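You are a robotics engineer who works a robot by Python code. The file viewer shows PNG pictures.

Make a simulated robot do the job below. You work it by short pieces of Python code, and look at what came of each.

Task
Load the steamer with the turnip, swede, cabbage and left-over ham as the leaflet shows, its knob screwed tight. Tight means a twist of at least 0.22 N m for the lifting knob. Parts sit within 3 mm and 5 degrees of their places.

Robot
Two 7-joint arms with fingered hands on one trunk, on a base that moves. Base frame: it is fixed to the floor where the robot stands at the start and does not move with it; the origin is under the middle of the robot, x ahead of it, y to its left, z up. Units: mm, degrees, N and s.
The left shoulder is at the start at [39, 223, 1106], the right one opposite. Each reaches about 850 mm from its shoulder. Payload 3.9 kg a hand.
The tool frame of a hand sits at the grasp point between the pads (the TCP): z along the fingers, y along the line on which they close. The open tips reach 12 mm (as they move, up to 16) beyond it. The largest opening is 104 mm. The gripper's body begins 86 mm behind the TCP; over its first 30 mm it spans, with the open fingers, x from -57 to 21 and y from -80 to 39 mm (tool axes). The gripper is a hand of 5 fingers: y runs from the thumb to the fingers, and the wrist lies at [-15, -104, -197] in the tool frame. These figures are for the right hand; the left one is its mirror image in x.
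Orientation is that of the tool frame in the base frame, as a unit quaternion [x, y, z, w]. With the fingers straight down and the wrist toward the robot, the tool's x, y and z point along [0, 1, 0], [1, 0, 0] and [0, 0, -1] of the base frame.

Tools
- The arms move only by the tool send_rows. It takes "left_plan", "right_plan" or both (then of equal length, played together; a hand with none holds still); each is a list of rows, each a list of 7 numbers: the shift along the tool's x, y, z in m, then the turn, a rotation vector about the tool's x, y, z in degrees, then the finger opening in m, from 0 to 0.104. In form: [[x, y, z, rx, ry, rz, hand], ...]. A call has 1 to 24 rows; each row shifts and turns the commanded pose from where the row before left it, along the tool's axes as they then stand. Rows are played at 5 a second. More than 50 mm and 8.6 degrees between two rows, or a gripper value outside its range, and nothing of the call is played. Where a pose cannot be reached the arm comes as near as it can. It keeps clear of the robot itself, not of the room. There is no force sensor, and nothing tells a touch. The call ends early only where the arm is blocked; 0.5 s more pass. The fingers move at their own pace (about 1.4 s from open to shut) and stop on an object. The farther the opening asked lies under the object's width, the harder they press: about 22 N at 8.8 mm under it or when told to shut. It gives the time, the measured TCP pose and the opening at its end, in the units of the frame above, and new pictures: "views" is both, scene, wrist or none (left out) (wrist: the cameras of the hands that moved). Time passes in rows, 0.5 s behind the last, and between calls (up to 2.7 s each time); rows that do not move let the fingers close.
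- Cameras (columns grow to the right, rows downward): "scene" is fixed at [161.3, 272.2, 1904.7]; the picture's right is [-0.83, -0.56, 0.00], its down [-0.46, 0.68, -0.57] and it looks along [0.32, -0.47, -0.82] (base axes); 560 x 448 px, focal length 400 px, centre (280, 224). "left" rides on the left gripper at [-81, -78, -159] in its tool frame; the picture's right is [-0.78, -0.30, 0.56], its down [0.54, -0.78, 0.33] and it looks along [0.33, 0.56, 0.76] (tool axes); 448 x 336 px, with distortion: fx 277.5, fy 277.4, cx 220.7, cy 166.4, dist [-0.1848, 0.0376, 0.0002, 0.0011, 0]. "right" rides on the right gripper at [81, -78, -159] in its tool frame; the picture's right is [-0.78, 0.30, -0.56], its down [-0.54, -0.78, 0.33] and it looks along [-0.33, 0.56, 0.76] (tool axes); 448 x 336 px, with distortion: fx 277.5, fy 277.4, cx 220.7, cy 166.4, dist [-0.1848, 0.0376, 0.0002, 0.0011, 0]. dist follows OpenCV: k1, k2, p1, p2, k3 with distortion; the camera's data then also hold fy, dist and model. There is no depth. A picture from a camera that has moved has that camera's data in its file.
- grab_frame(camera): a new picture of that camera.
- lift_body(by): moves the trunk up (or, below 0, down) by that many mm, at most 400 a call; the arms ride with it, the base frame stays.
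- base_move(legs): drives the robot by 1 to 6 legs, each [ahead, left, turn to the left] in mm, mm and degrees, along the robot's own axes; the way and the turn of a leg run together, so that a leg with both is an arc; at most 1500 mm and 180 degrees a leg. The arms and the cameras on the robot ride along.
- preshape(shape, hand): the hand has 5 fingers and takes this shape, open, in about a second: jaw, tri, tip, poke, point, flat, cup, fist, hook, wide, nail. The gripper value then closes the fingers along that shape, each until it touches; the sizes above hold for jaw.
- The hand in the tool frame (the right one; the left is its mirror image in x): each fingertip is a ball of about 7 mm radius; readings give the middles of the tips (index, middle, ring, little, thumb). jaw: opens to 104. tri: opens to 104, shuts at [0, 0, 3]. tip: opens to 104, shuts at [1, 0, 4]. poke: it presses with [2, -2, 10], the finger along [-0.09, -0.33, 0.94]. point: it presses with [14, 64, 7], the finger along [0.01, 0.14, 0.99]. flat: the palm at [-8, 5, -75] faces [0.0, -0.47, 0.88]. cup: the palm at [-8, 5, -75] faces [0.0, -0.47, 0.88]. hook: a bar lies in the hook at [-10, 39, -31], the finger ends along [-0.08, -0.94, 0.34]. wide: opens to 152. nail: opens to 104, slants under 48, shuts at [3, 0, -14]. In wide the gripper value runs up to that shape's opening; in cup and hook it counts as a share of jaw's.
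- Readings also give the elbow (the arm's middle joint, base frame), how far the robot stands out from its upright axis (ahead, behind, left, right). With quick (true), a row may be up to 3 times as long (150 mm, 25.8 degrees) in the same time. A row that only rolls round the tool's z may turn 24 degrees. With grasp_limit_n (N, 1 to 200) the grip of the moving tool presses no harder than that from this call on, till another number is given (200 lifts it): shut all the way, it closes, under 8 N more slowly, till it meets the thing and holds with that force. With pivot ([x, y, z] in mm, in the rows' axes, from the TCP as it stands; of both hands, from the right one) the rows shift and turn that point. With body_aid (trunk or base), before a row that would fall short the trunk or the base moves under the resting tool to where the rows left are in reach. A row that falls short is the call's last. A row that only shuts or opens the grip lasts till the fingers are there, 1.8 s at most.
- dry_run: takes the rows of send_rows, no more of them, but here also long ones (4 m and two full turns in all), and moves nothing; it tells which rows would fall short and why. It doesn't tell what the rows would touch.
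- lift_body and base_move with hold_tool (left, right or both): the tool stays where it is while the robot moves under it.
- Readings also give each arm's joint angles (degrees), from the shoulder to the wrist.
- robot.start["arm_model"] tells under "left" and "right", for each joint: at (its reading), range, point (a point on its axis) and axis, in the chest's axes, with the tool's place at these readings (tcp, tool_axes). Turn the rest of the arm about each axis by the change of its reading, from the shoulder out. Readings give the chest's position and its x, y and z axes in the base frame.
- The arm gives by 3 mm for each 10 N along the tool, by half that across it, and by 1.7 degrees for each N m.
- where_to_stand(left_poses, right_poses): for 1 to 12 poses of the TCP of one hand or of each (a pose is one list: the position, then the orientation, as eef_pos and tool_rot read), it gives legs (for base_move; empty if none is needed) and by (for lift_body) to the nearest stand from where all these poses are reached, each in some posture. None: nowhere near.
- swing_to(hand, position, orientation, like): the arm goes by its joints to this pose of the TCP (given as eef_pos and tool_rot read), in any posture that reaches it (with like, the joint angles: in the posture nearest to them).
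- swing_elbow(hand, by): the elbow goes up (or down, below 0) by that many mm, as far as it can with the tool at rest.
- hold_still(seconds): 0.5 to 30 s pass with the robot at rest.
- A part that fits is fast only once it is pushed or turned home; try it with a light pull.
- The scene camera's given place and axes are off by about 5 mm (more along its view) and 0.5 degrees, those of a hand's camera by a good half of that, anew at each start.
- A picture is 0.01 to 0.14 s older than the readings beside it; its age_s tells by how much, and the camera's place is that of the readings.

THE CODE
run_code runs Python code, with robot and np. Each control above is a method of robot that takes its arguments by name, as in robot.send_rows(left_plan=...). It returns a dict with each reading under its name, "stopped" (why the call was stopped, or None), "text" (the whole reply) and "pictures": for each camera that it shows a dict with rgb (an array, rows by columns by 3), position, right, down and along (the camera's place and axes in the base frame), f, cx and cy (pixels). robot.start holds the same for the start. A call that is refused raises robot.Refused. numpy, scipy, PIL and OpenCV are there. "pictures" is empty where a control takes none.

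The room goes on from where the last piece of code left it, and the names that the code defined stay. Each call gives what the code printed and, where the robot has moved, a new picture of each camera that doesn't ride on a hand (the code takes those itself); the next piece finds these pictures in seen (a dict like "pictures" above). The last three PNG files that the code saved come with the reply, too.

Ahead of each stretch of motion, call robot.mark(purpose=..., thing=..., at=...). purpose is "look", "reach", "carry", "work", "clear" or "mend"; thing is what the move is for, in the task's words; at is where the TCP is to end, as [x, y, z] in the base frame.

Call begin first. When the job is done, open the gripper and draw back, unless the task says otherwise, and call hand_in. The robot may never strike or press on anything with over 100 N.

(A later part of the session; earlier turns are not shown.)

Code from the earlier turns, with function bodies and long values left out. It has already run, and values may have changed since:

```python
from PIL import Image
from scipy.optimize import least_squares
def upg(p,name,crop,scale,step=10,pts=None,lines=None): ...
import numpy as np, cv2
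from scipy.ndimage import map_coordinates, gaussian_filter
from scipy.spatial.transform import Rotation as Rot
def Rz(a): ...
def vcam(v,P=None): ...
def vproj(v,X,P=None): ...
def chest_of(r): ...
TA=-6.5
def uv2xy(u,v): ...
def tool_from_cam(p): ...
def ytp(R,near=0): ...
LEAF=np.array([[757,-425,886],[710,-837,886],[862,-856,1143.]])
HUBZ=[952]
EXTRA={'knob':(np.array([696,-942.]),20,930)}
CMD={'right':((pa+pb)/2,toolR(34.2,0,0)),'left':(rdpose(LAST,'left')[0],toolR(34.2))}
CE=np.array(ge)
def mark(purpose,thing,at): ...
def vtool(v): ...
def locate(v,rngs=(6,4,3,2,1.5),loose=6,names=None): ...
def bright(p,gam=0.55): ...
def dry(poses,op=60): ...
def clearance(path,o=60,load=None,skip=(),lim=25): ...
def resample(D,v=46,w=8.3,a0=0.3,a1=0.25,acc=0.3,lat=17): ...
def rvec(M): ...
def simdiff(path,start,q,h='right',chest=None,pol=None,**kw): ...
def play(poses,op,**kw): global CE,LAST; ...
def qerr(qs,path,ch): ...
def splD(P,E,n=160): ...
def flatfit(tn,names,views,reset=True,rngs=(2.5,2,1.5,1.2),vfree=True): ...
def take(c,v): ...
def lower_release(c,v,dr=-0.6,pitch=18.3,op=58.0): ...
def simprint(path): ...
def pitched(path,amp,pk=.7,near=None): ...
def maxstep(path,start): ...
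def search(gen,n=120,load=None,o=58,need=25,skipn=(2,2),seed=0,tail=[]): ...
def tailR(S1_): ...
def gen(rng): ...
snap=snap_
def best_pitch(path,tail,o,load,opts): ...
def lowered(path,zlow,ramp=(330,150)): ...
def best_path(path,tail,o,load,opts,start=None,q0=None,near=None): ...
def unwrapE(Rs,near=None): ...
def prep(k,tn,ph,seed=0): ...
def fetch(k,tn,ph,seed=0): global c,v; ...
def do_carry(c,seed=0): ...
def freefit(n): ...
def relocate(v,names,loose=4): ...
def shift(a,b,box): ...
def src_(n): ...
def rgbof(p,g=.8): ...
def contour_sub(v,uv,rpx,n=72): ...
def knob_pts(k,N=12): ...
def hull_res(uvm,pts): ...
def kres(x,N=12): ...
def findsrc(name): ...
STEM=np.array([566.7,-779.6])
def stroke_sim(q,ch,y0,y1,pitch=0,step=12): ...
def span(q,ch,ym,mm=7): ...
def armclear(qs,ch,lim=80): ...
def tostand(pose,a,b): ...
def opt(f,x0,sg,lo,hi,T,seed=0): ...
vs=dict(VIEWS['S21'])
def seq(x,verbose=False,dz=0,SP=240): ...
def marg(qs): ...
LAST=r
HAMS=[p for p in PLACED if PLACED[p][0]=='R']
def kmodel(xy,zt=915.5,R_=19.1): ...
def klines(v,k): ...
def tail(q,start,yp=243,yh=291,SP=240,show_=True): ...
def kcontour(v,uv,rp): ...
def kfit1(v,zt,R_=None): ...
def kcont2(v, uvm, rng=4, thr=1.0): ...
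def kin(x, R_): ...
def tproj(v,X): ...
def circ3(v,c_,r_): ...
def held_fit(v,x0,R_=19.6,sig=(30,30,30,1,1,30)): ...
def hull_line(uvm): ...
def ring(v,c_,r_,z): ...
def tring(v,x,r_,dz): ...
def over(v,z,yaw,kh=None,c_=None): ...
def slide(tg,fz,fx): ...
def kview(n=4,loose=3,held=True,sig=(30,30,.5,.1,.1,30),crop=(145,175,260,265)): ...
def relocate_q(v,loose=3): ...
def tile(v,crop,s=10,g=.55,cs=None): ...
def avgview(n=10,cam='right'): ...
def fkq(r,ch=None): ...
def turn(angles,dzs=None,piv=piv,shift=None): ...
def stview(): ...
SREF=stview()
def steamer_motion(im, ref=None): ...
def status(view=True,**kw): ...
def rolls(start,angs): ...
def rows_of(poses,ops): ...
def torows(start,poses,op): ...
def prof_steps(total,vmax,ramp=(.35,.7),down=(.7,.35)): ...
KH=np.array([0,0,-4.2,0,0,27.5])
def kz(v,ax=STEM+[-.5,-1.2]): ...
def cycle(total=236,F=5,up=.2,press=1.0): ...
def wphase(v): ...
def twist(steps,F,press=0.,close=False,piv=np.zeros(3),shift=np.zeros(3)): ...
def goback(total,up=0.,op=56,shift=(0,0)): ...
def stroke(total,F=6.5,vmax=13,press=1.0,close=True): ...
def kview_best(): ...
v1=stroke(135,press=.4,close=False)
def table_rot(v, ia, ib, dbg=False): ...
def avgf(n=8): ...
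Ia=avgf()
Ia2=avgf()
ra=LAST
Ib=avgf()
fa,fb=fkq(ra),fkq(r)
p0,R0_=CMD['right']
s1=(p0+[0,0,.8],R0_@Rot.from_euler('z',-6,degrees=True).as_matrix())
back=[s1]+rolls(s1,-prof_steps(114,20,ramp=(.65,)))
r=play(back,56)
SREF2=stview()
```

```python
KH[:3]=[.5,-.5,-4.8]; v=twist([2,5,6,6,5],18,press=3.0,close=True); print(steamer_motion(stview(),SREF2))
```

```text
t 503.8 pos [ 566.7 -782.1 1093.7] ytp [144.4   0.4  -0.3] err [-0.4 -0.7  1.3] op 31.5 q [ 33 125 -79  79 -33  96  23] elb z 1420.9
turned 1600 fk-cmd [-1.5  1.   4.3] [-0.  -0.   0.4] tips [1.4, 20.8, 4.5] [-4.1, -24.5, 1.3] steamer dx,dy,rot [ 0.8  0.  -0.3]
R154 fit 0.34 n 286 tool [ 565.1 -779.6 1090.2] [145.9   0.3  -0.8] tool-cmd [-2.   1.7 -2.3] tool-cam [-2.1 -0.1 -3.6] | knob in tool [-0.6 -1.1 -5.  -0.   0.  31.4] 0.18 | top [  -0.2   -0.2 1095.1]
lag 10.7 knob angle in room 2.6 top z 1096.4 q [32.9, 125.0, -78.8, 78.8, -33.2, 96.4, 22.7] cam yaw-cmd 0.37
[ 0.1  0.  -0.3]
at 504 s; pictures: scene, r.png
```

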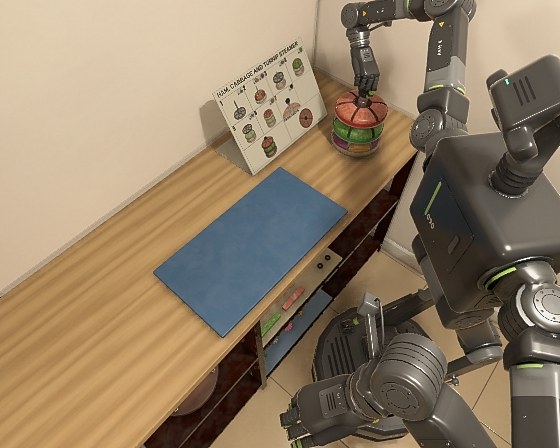

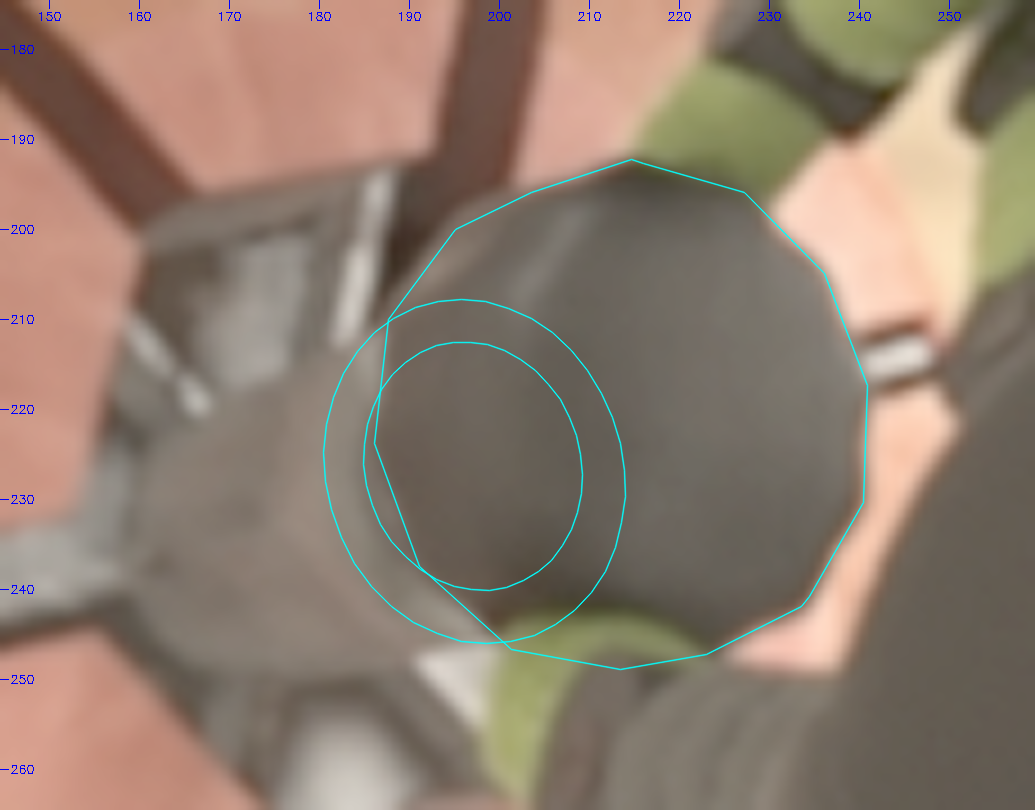

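```python
v=twist([5,7,7,5],18); print(steamer_motion(stview(),SREF2))
```

```text
t 505.0 pos [ 565.9 -781.2 1094.2] ytp [121.1   0.2  -0.2] err [-1.2  0.2  1.8] op 29.7 q [ 35 128 -85  79 -21  90  36] elb z 1428.0
turned 1624 fk-cmd [-1.8  1.8  4.3] [-0.2 -0.2  1.3] tips [0.1, 21.5, 3.6] [-4.1, -24.5, 1.3] steamer dx,dy,rot [ 0.6  0.2 -0.7]
R155 fit 0.45 n 313 tool [ 563.7 -780.9 1094.2] [121.8   1.1   0.2] tool-cmd [-3.4  0.5  1.8] tool-cam [-1.8 -1.4 -0.1] | knob in tool [-1.4 -1.8 -4.6  0.   0.  33.4] 0.21 | top [  -1.    -2.1 1098.9]
lag 2.0 knob angle in room 24.8 top z 1097.5 q [34.8, 127.8, -85.2, 78.6, -21.3, 89.9, 36.1] cam yaw-cmd 1.11
[ 0.2  0.1 -0.5]
at 505 s; pictures: scene, r.png
```

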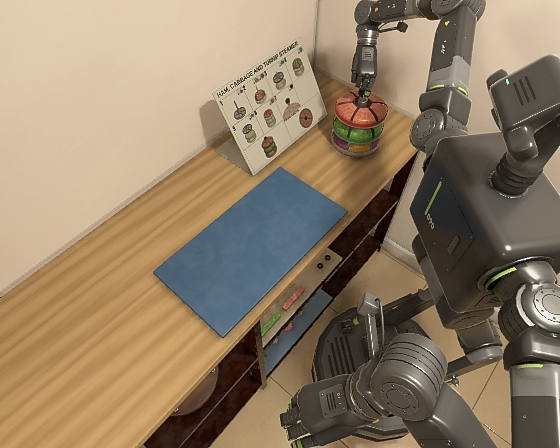

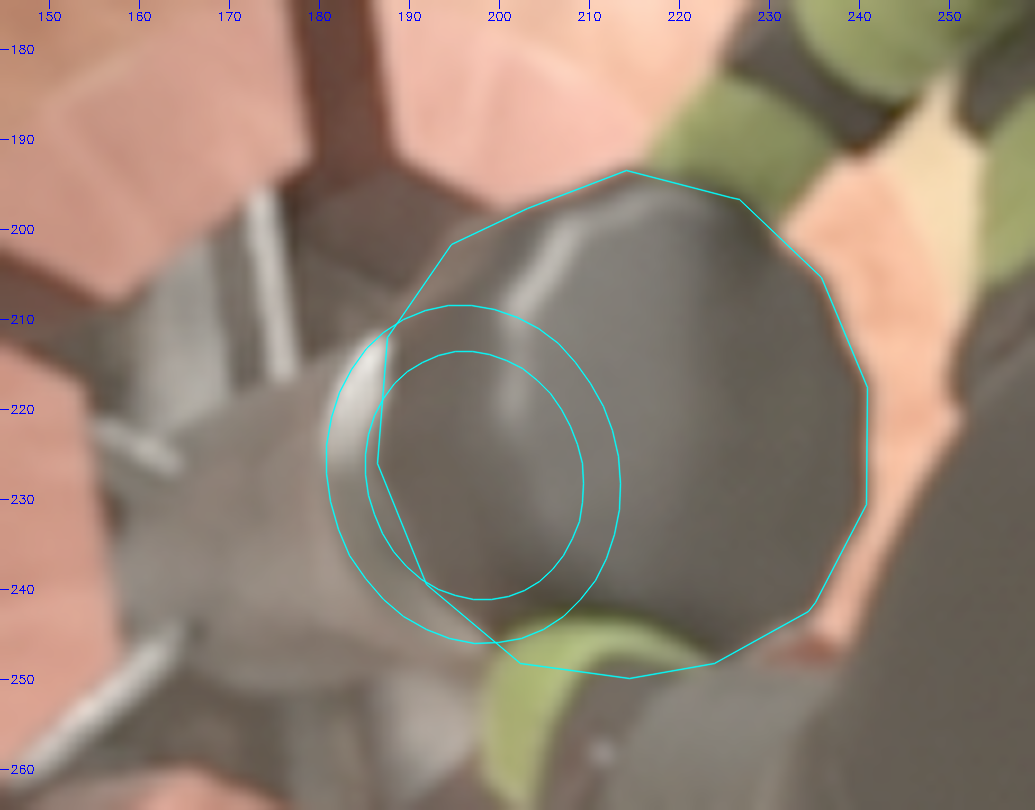

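```python
v1=v; Ia=avgf(); ra=LAST
mark('clear','lifting knob',CMD['right'][0]); r=play([CMD['right']],58); Ib=avgf(); print('spring-back',table_rot(v1,Ia,Ib,True)); print(ra['right_joint angles'],r['right_joint angles'])
fa,fb=fkq(ra),fkq(r); print('fk',(fb[0]-fa[0]).round(1),np.degrees(rvec(fb[1]@fa[1].T)).round(2)); v=kview_best(); print('cam yaw-cmd %.2f'%(ytp(tool_from_cam(v['p'])[1],CE[0])[0]-CE[0]))
```

```text
t 507.2 pos [ 568.5 -779.8 1093.2] ytp [120.    0.3  -0.2] err [1.4 1.6 0.8] op 59.7 q [ 35 128 -86  79 -21  89  37] elb z 1427.2
spring-back (array([ 6.6, -0.8, -6. ,  0.3,  1.3, -1.1]), 9445, 0.13)
[34.8, 127.8, -85.2, 78.6, -21.3, 89.9, 36.1] [34.9, 127.9, -85.6, 78.9, -20.7, 89.2, 36.6]
fk [ 0.1  1.1 -1.6] [ 0.1 -0.1 -1. ]
turned 1624 fk-cmd [-1.6  2.7  0.7] [-0.1 -0.2  0.2] tips [0.3, 36.2, 4.1] [0.7, -36.7, 2.7] steamer dx,dy,rot [ 0.6  0.1 -0.4]
R156 fit 0.48 n 320 tool [ 565.4 -781.  1091.6] [120.3   1.    0.1] tool-cmd [-1.7  0.4 -0.8] tool-cam [-2.  -1.8 -0.8] | knob in tool [-0.2 -0.8 -7.1  0.   0.  35.2] 0.26 | top [  -0.8   -2.  1098.7]
[-0.2 -0.9 -7.2  0.   0.  35.1] 0.27 top z 1097.6 knob angle in room 24.6
cam yaw-cmd 0.14
at 507 s; pictures: scene, k.png, r.png
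```

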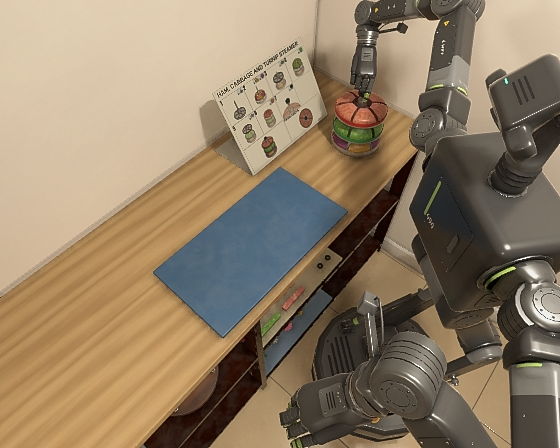

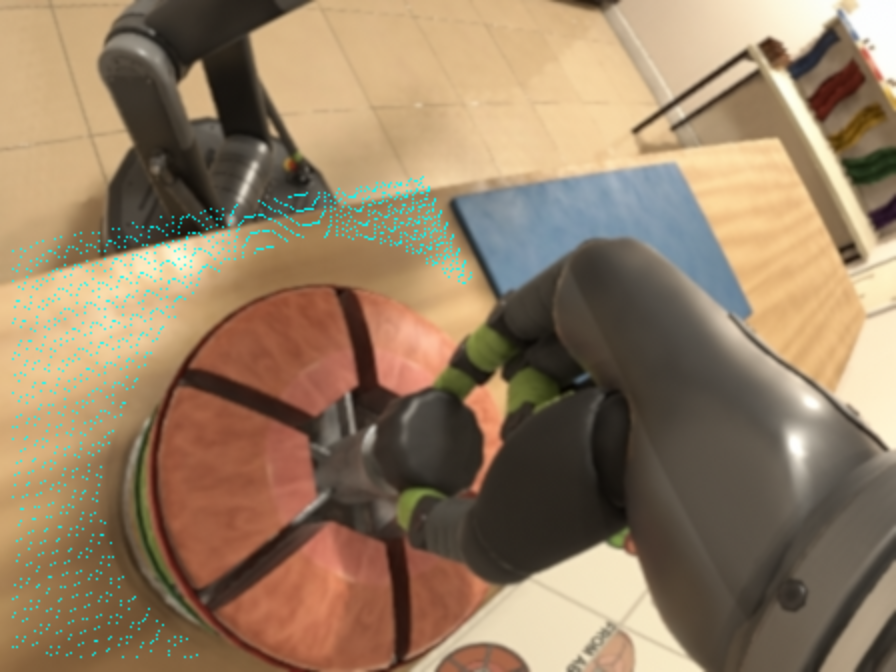

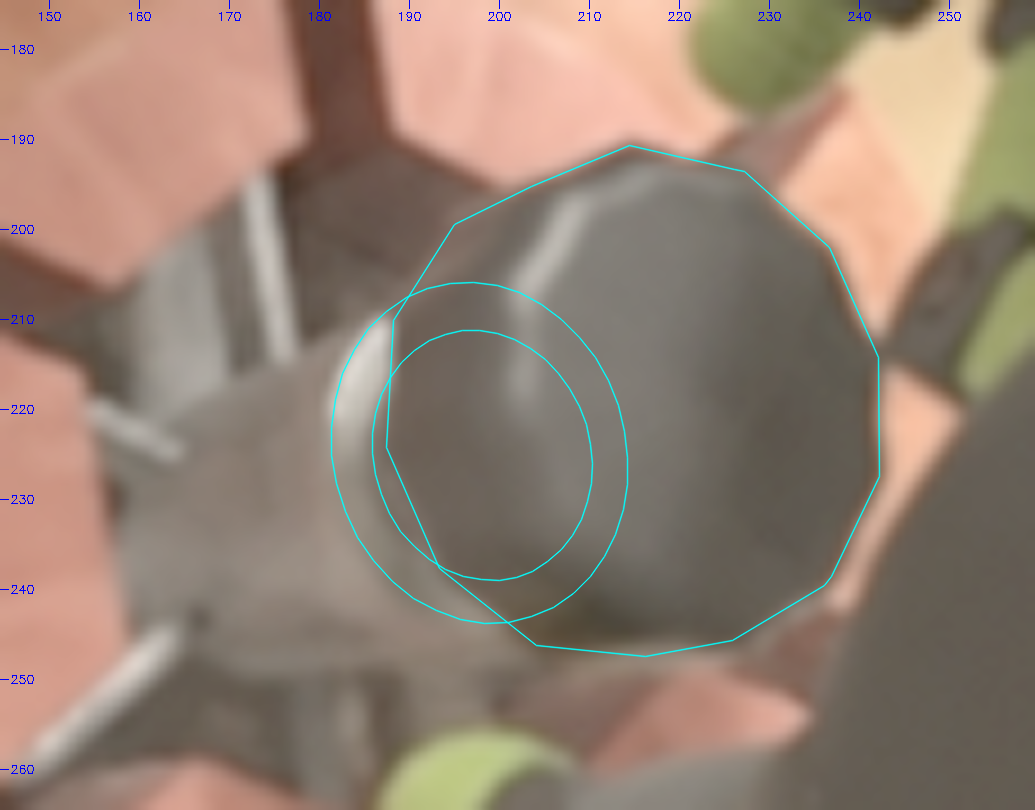

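```python
HUBZ[0]=1063.7; EXTRA['knob']=(STEM.copy(),20,1098); p0=CMD['right'][0]; end=np.array([540,-650,1165.])
D_=splD([p0,p0+[0,0,28],p0+[-5,28,58],end],[CE,CE,CE+[-2,0,3],CE+[-10,0,12]],150); W_=resample(D_,v=42,w=8,a0=.35,a1=.3)
qs=simdiff(W_,CMD['right'],LAST['right_joint angles']); print([p[0].round().tolist() for p in W_],qs[-1].round(),qs.max(0).round(),qerr(qs,W_,chest_of(LAST))); cl=clearance(D_[::3],58,lim=30); print(cl,clearance(W_[-1:],58,lim=200))
if cl[('hand','knob')][0]>5 and dry(W_):
    mark('clear','lifting knob',end); r=play(W_,58)
    S1_=stview(); print('steamer since the knob went on',steamer_motion(S1_))
    f=lambda I:cv2.resize((np.clip(I[70:170,318:403]/255,0,1)**.7*255).astype(np.uint8),None,fx=7,fy=7,interpolation=cv2.INTER_CUBIC)
    Image.fromarray(np.hstack([f(SREF),f(S1_)])).save('k.png')
    v=snap(['R']+HAMS,6); vE=v; upg(bright(v['p'],.75),'r.png',(0,0,448,336),2.6,step=20)
```

```text
[[567.0, -783.0, 1108.0], [566.0, -776.0, 1131.0], [561.0, -750.0, 1152.0], [554.0, -713.0, 1164.0], [547.0, -683.0, 1166.0], [543.0, -662.0, 1166.0], [540.0, -650.0, 1165.0]] [ 34. 147. -65. 113. -24.  71.  71.] [ 34. 147. -65. 113. -17.  93.  71.] 0.00176571375099983
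{('hand', 'stem'): (20.9, 0), ('hand', 'hub'): (24.1, 0), ('hand', 'R306'): (29.8, 0), ('hand', 'R246'): (29.7, 0), ('hand', 'R186'): (29.5, 0), ('hand', 'R126'): (29.6, 0), ('hand', 'R66'): (29.5, 0), ('hand', 'knob'): (5.9, 3)} {('hand', 'stem'): (119.8, 0), ('hand', 'hub'): (125.7, 0), ('hand', 'tier'): (130.9, 0), ('hand', 'R306'): (148.2, 0), ('hand', 'R246'): (146.4, 0), ('hand', 'R186'): (117.7, 0), ('hand', 'R126'): (83.0, 0), ('hand', 'R66'): (84.1, 0), ('hand', 'knob'): (97.4, 0)}
DRY: every row is in reach
t 509.8 pos [ 539.5 -652.4 1164.8] ytp [110.1   0.5  11.5] err [-0.5 -2.4 -0.2] op 59.7 q [ 35 147 -65 113 -25  71  71] elb z 1493.1
steamer since the knob went on [ 0.3  0.2 -0.6]
at 510 s; pictures: scene, k.png, r.png
```

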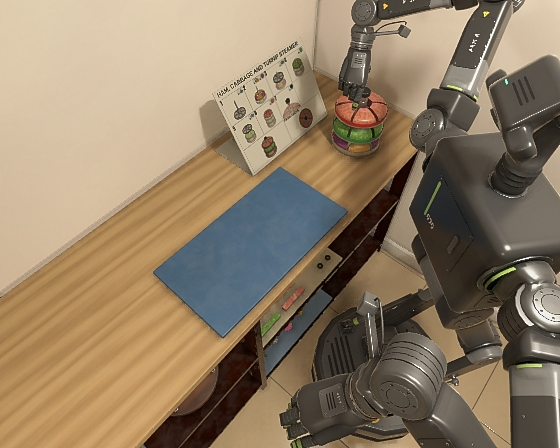

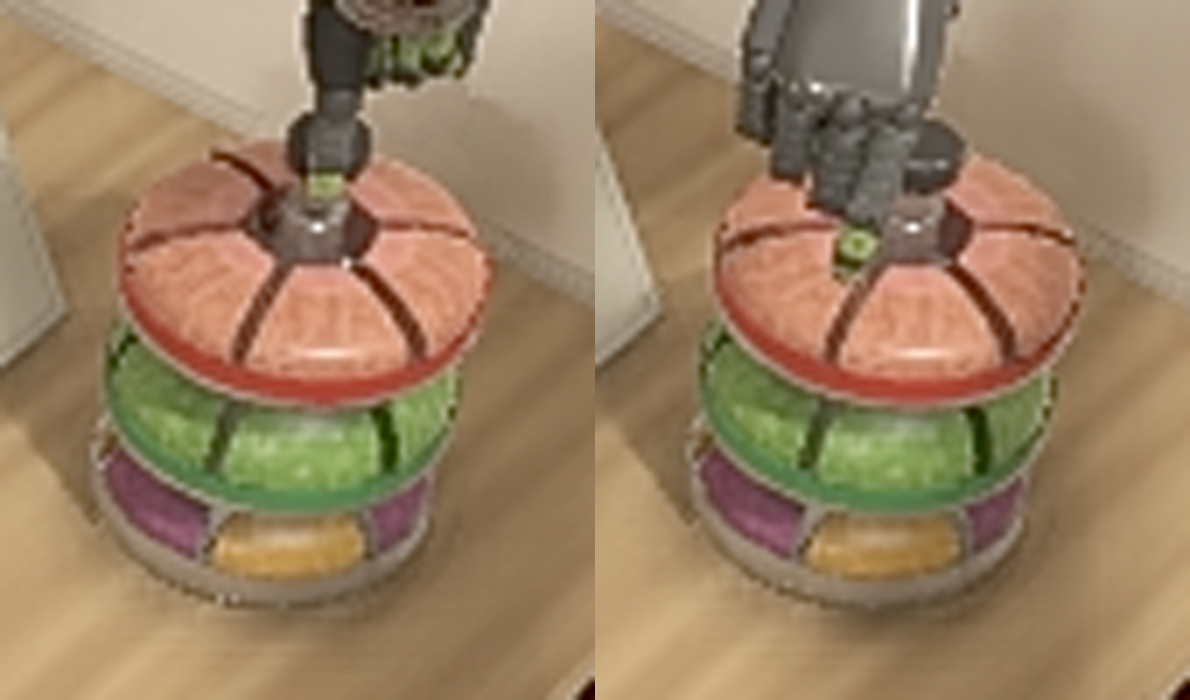

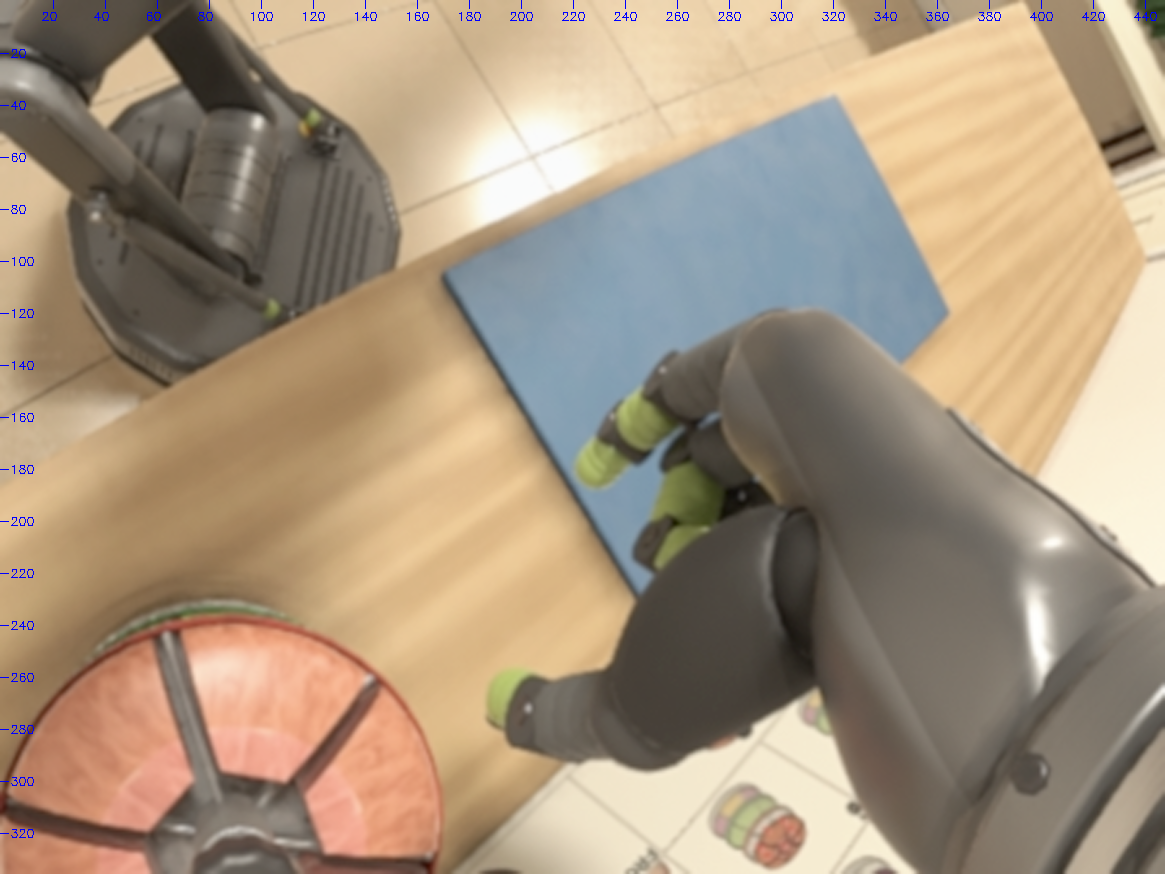

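```python
locate(vE,names=['R']+HAMS,rngs=(5,3,2,1.5),loose=3)
flatfit('R',HAMS,['R147','R149','R151','R152','R153','R154','R156',vE['name']],reset=False,rngs=(1.5,1.2))
# lower tiers: scene picture before and after the knob, per tier
def tier_shift(zs,r_):
    a=np.radians(np.arange(55,175,1.)); X=np.vstack([np.c_[r_*np.cos(a),r_*np.sin(a),a*0+z] for z in zs]); uv=vproj(vs,X+np.r_[STEM,0])
    f=lambda I:[gaussian_filter(np.log(I[...,c_]+10),.7)-gaussian_filter(np.log(I[...,c_]+10),2.5) for c_ in range(3)]; A,B=f(SREF),f(S1_); sm=lambda F,uv:np.concatenate([map_coordinates(g,[uv[:,1],uv[:,0]],order=3) for g in F]); a0=sm(A,uv)
    return (least_squares(lambda x:sm(B,uv+x)-a0,[.05,.05],diff_step=.5,loss='soft_l1',f_scale=.03).x*3.5).round(1)
print('roots mm',tier_shift(np.arange(890,925,2),80),'cabbage mm',tier_shift(np.arange(958,995,2),80))
```

```text
R306 mid [ 1.5 -0.3] yaw -0.3 res 0.17 out 0.12 n 531
  R246 mid [ 1.3 -0.7] yaw 0.3 res 0.25 out 0.11 n 609
  R186 mid [1.5 0.8] yaw 0.6 res 0.31 out 0.20 n 676
  R126 mid [ 0.9 -0.5] yaw -0.7 res 0.21 out 0.10 n 577
  R66 mid [1.1 0.4] yaw 0.6 res 0.24 out 0.18 n 503
  R6 mid [ 1.3 -1.4] yaw -2.0 res 0.40 out 0.19 n 392
roots mm [-0.2 -0.3] cabbage mm [-0.7 -0.1]
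at 510 s; pictures: none, as the robot has not moved
```

Request:
hand_in()

```text
Handed in.
```

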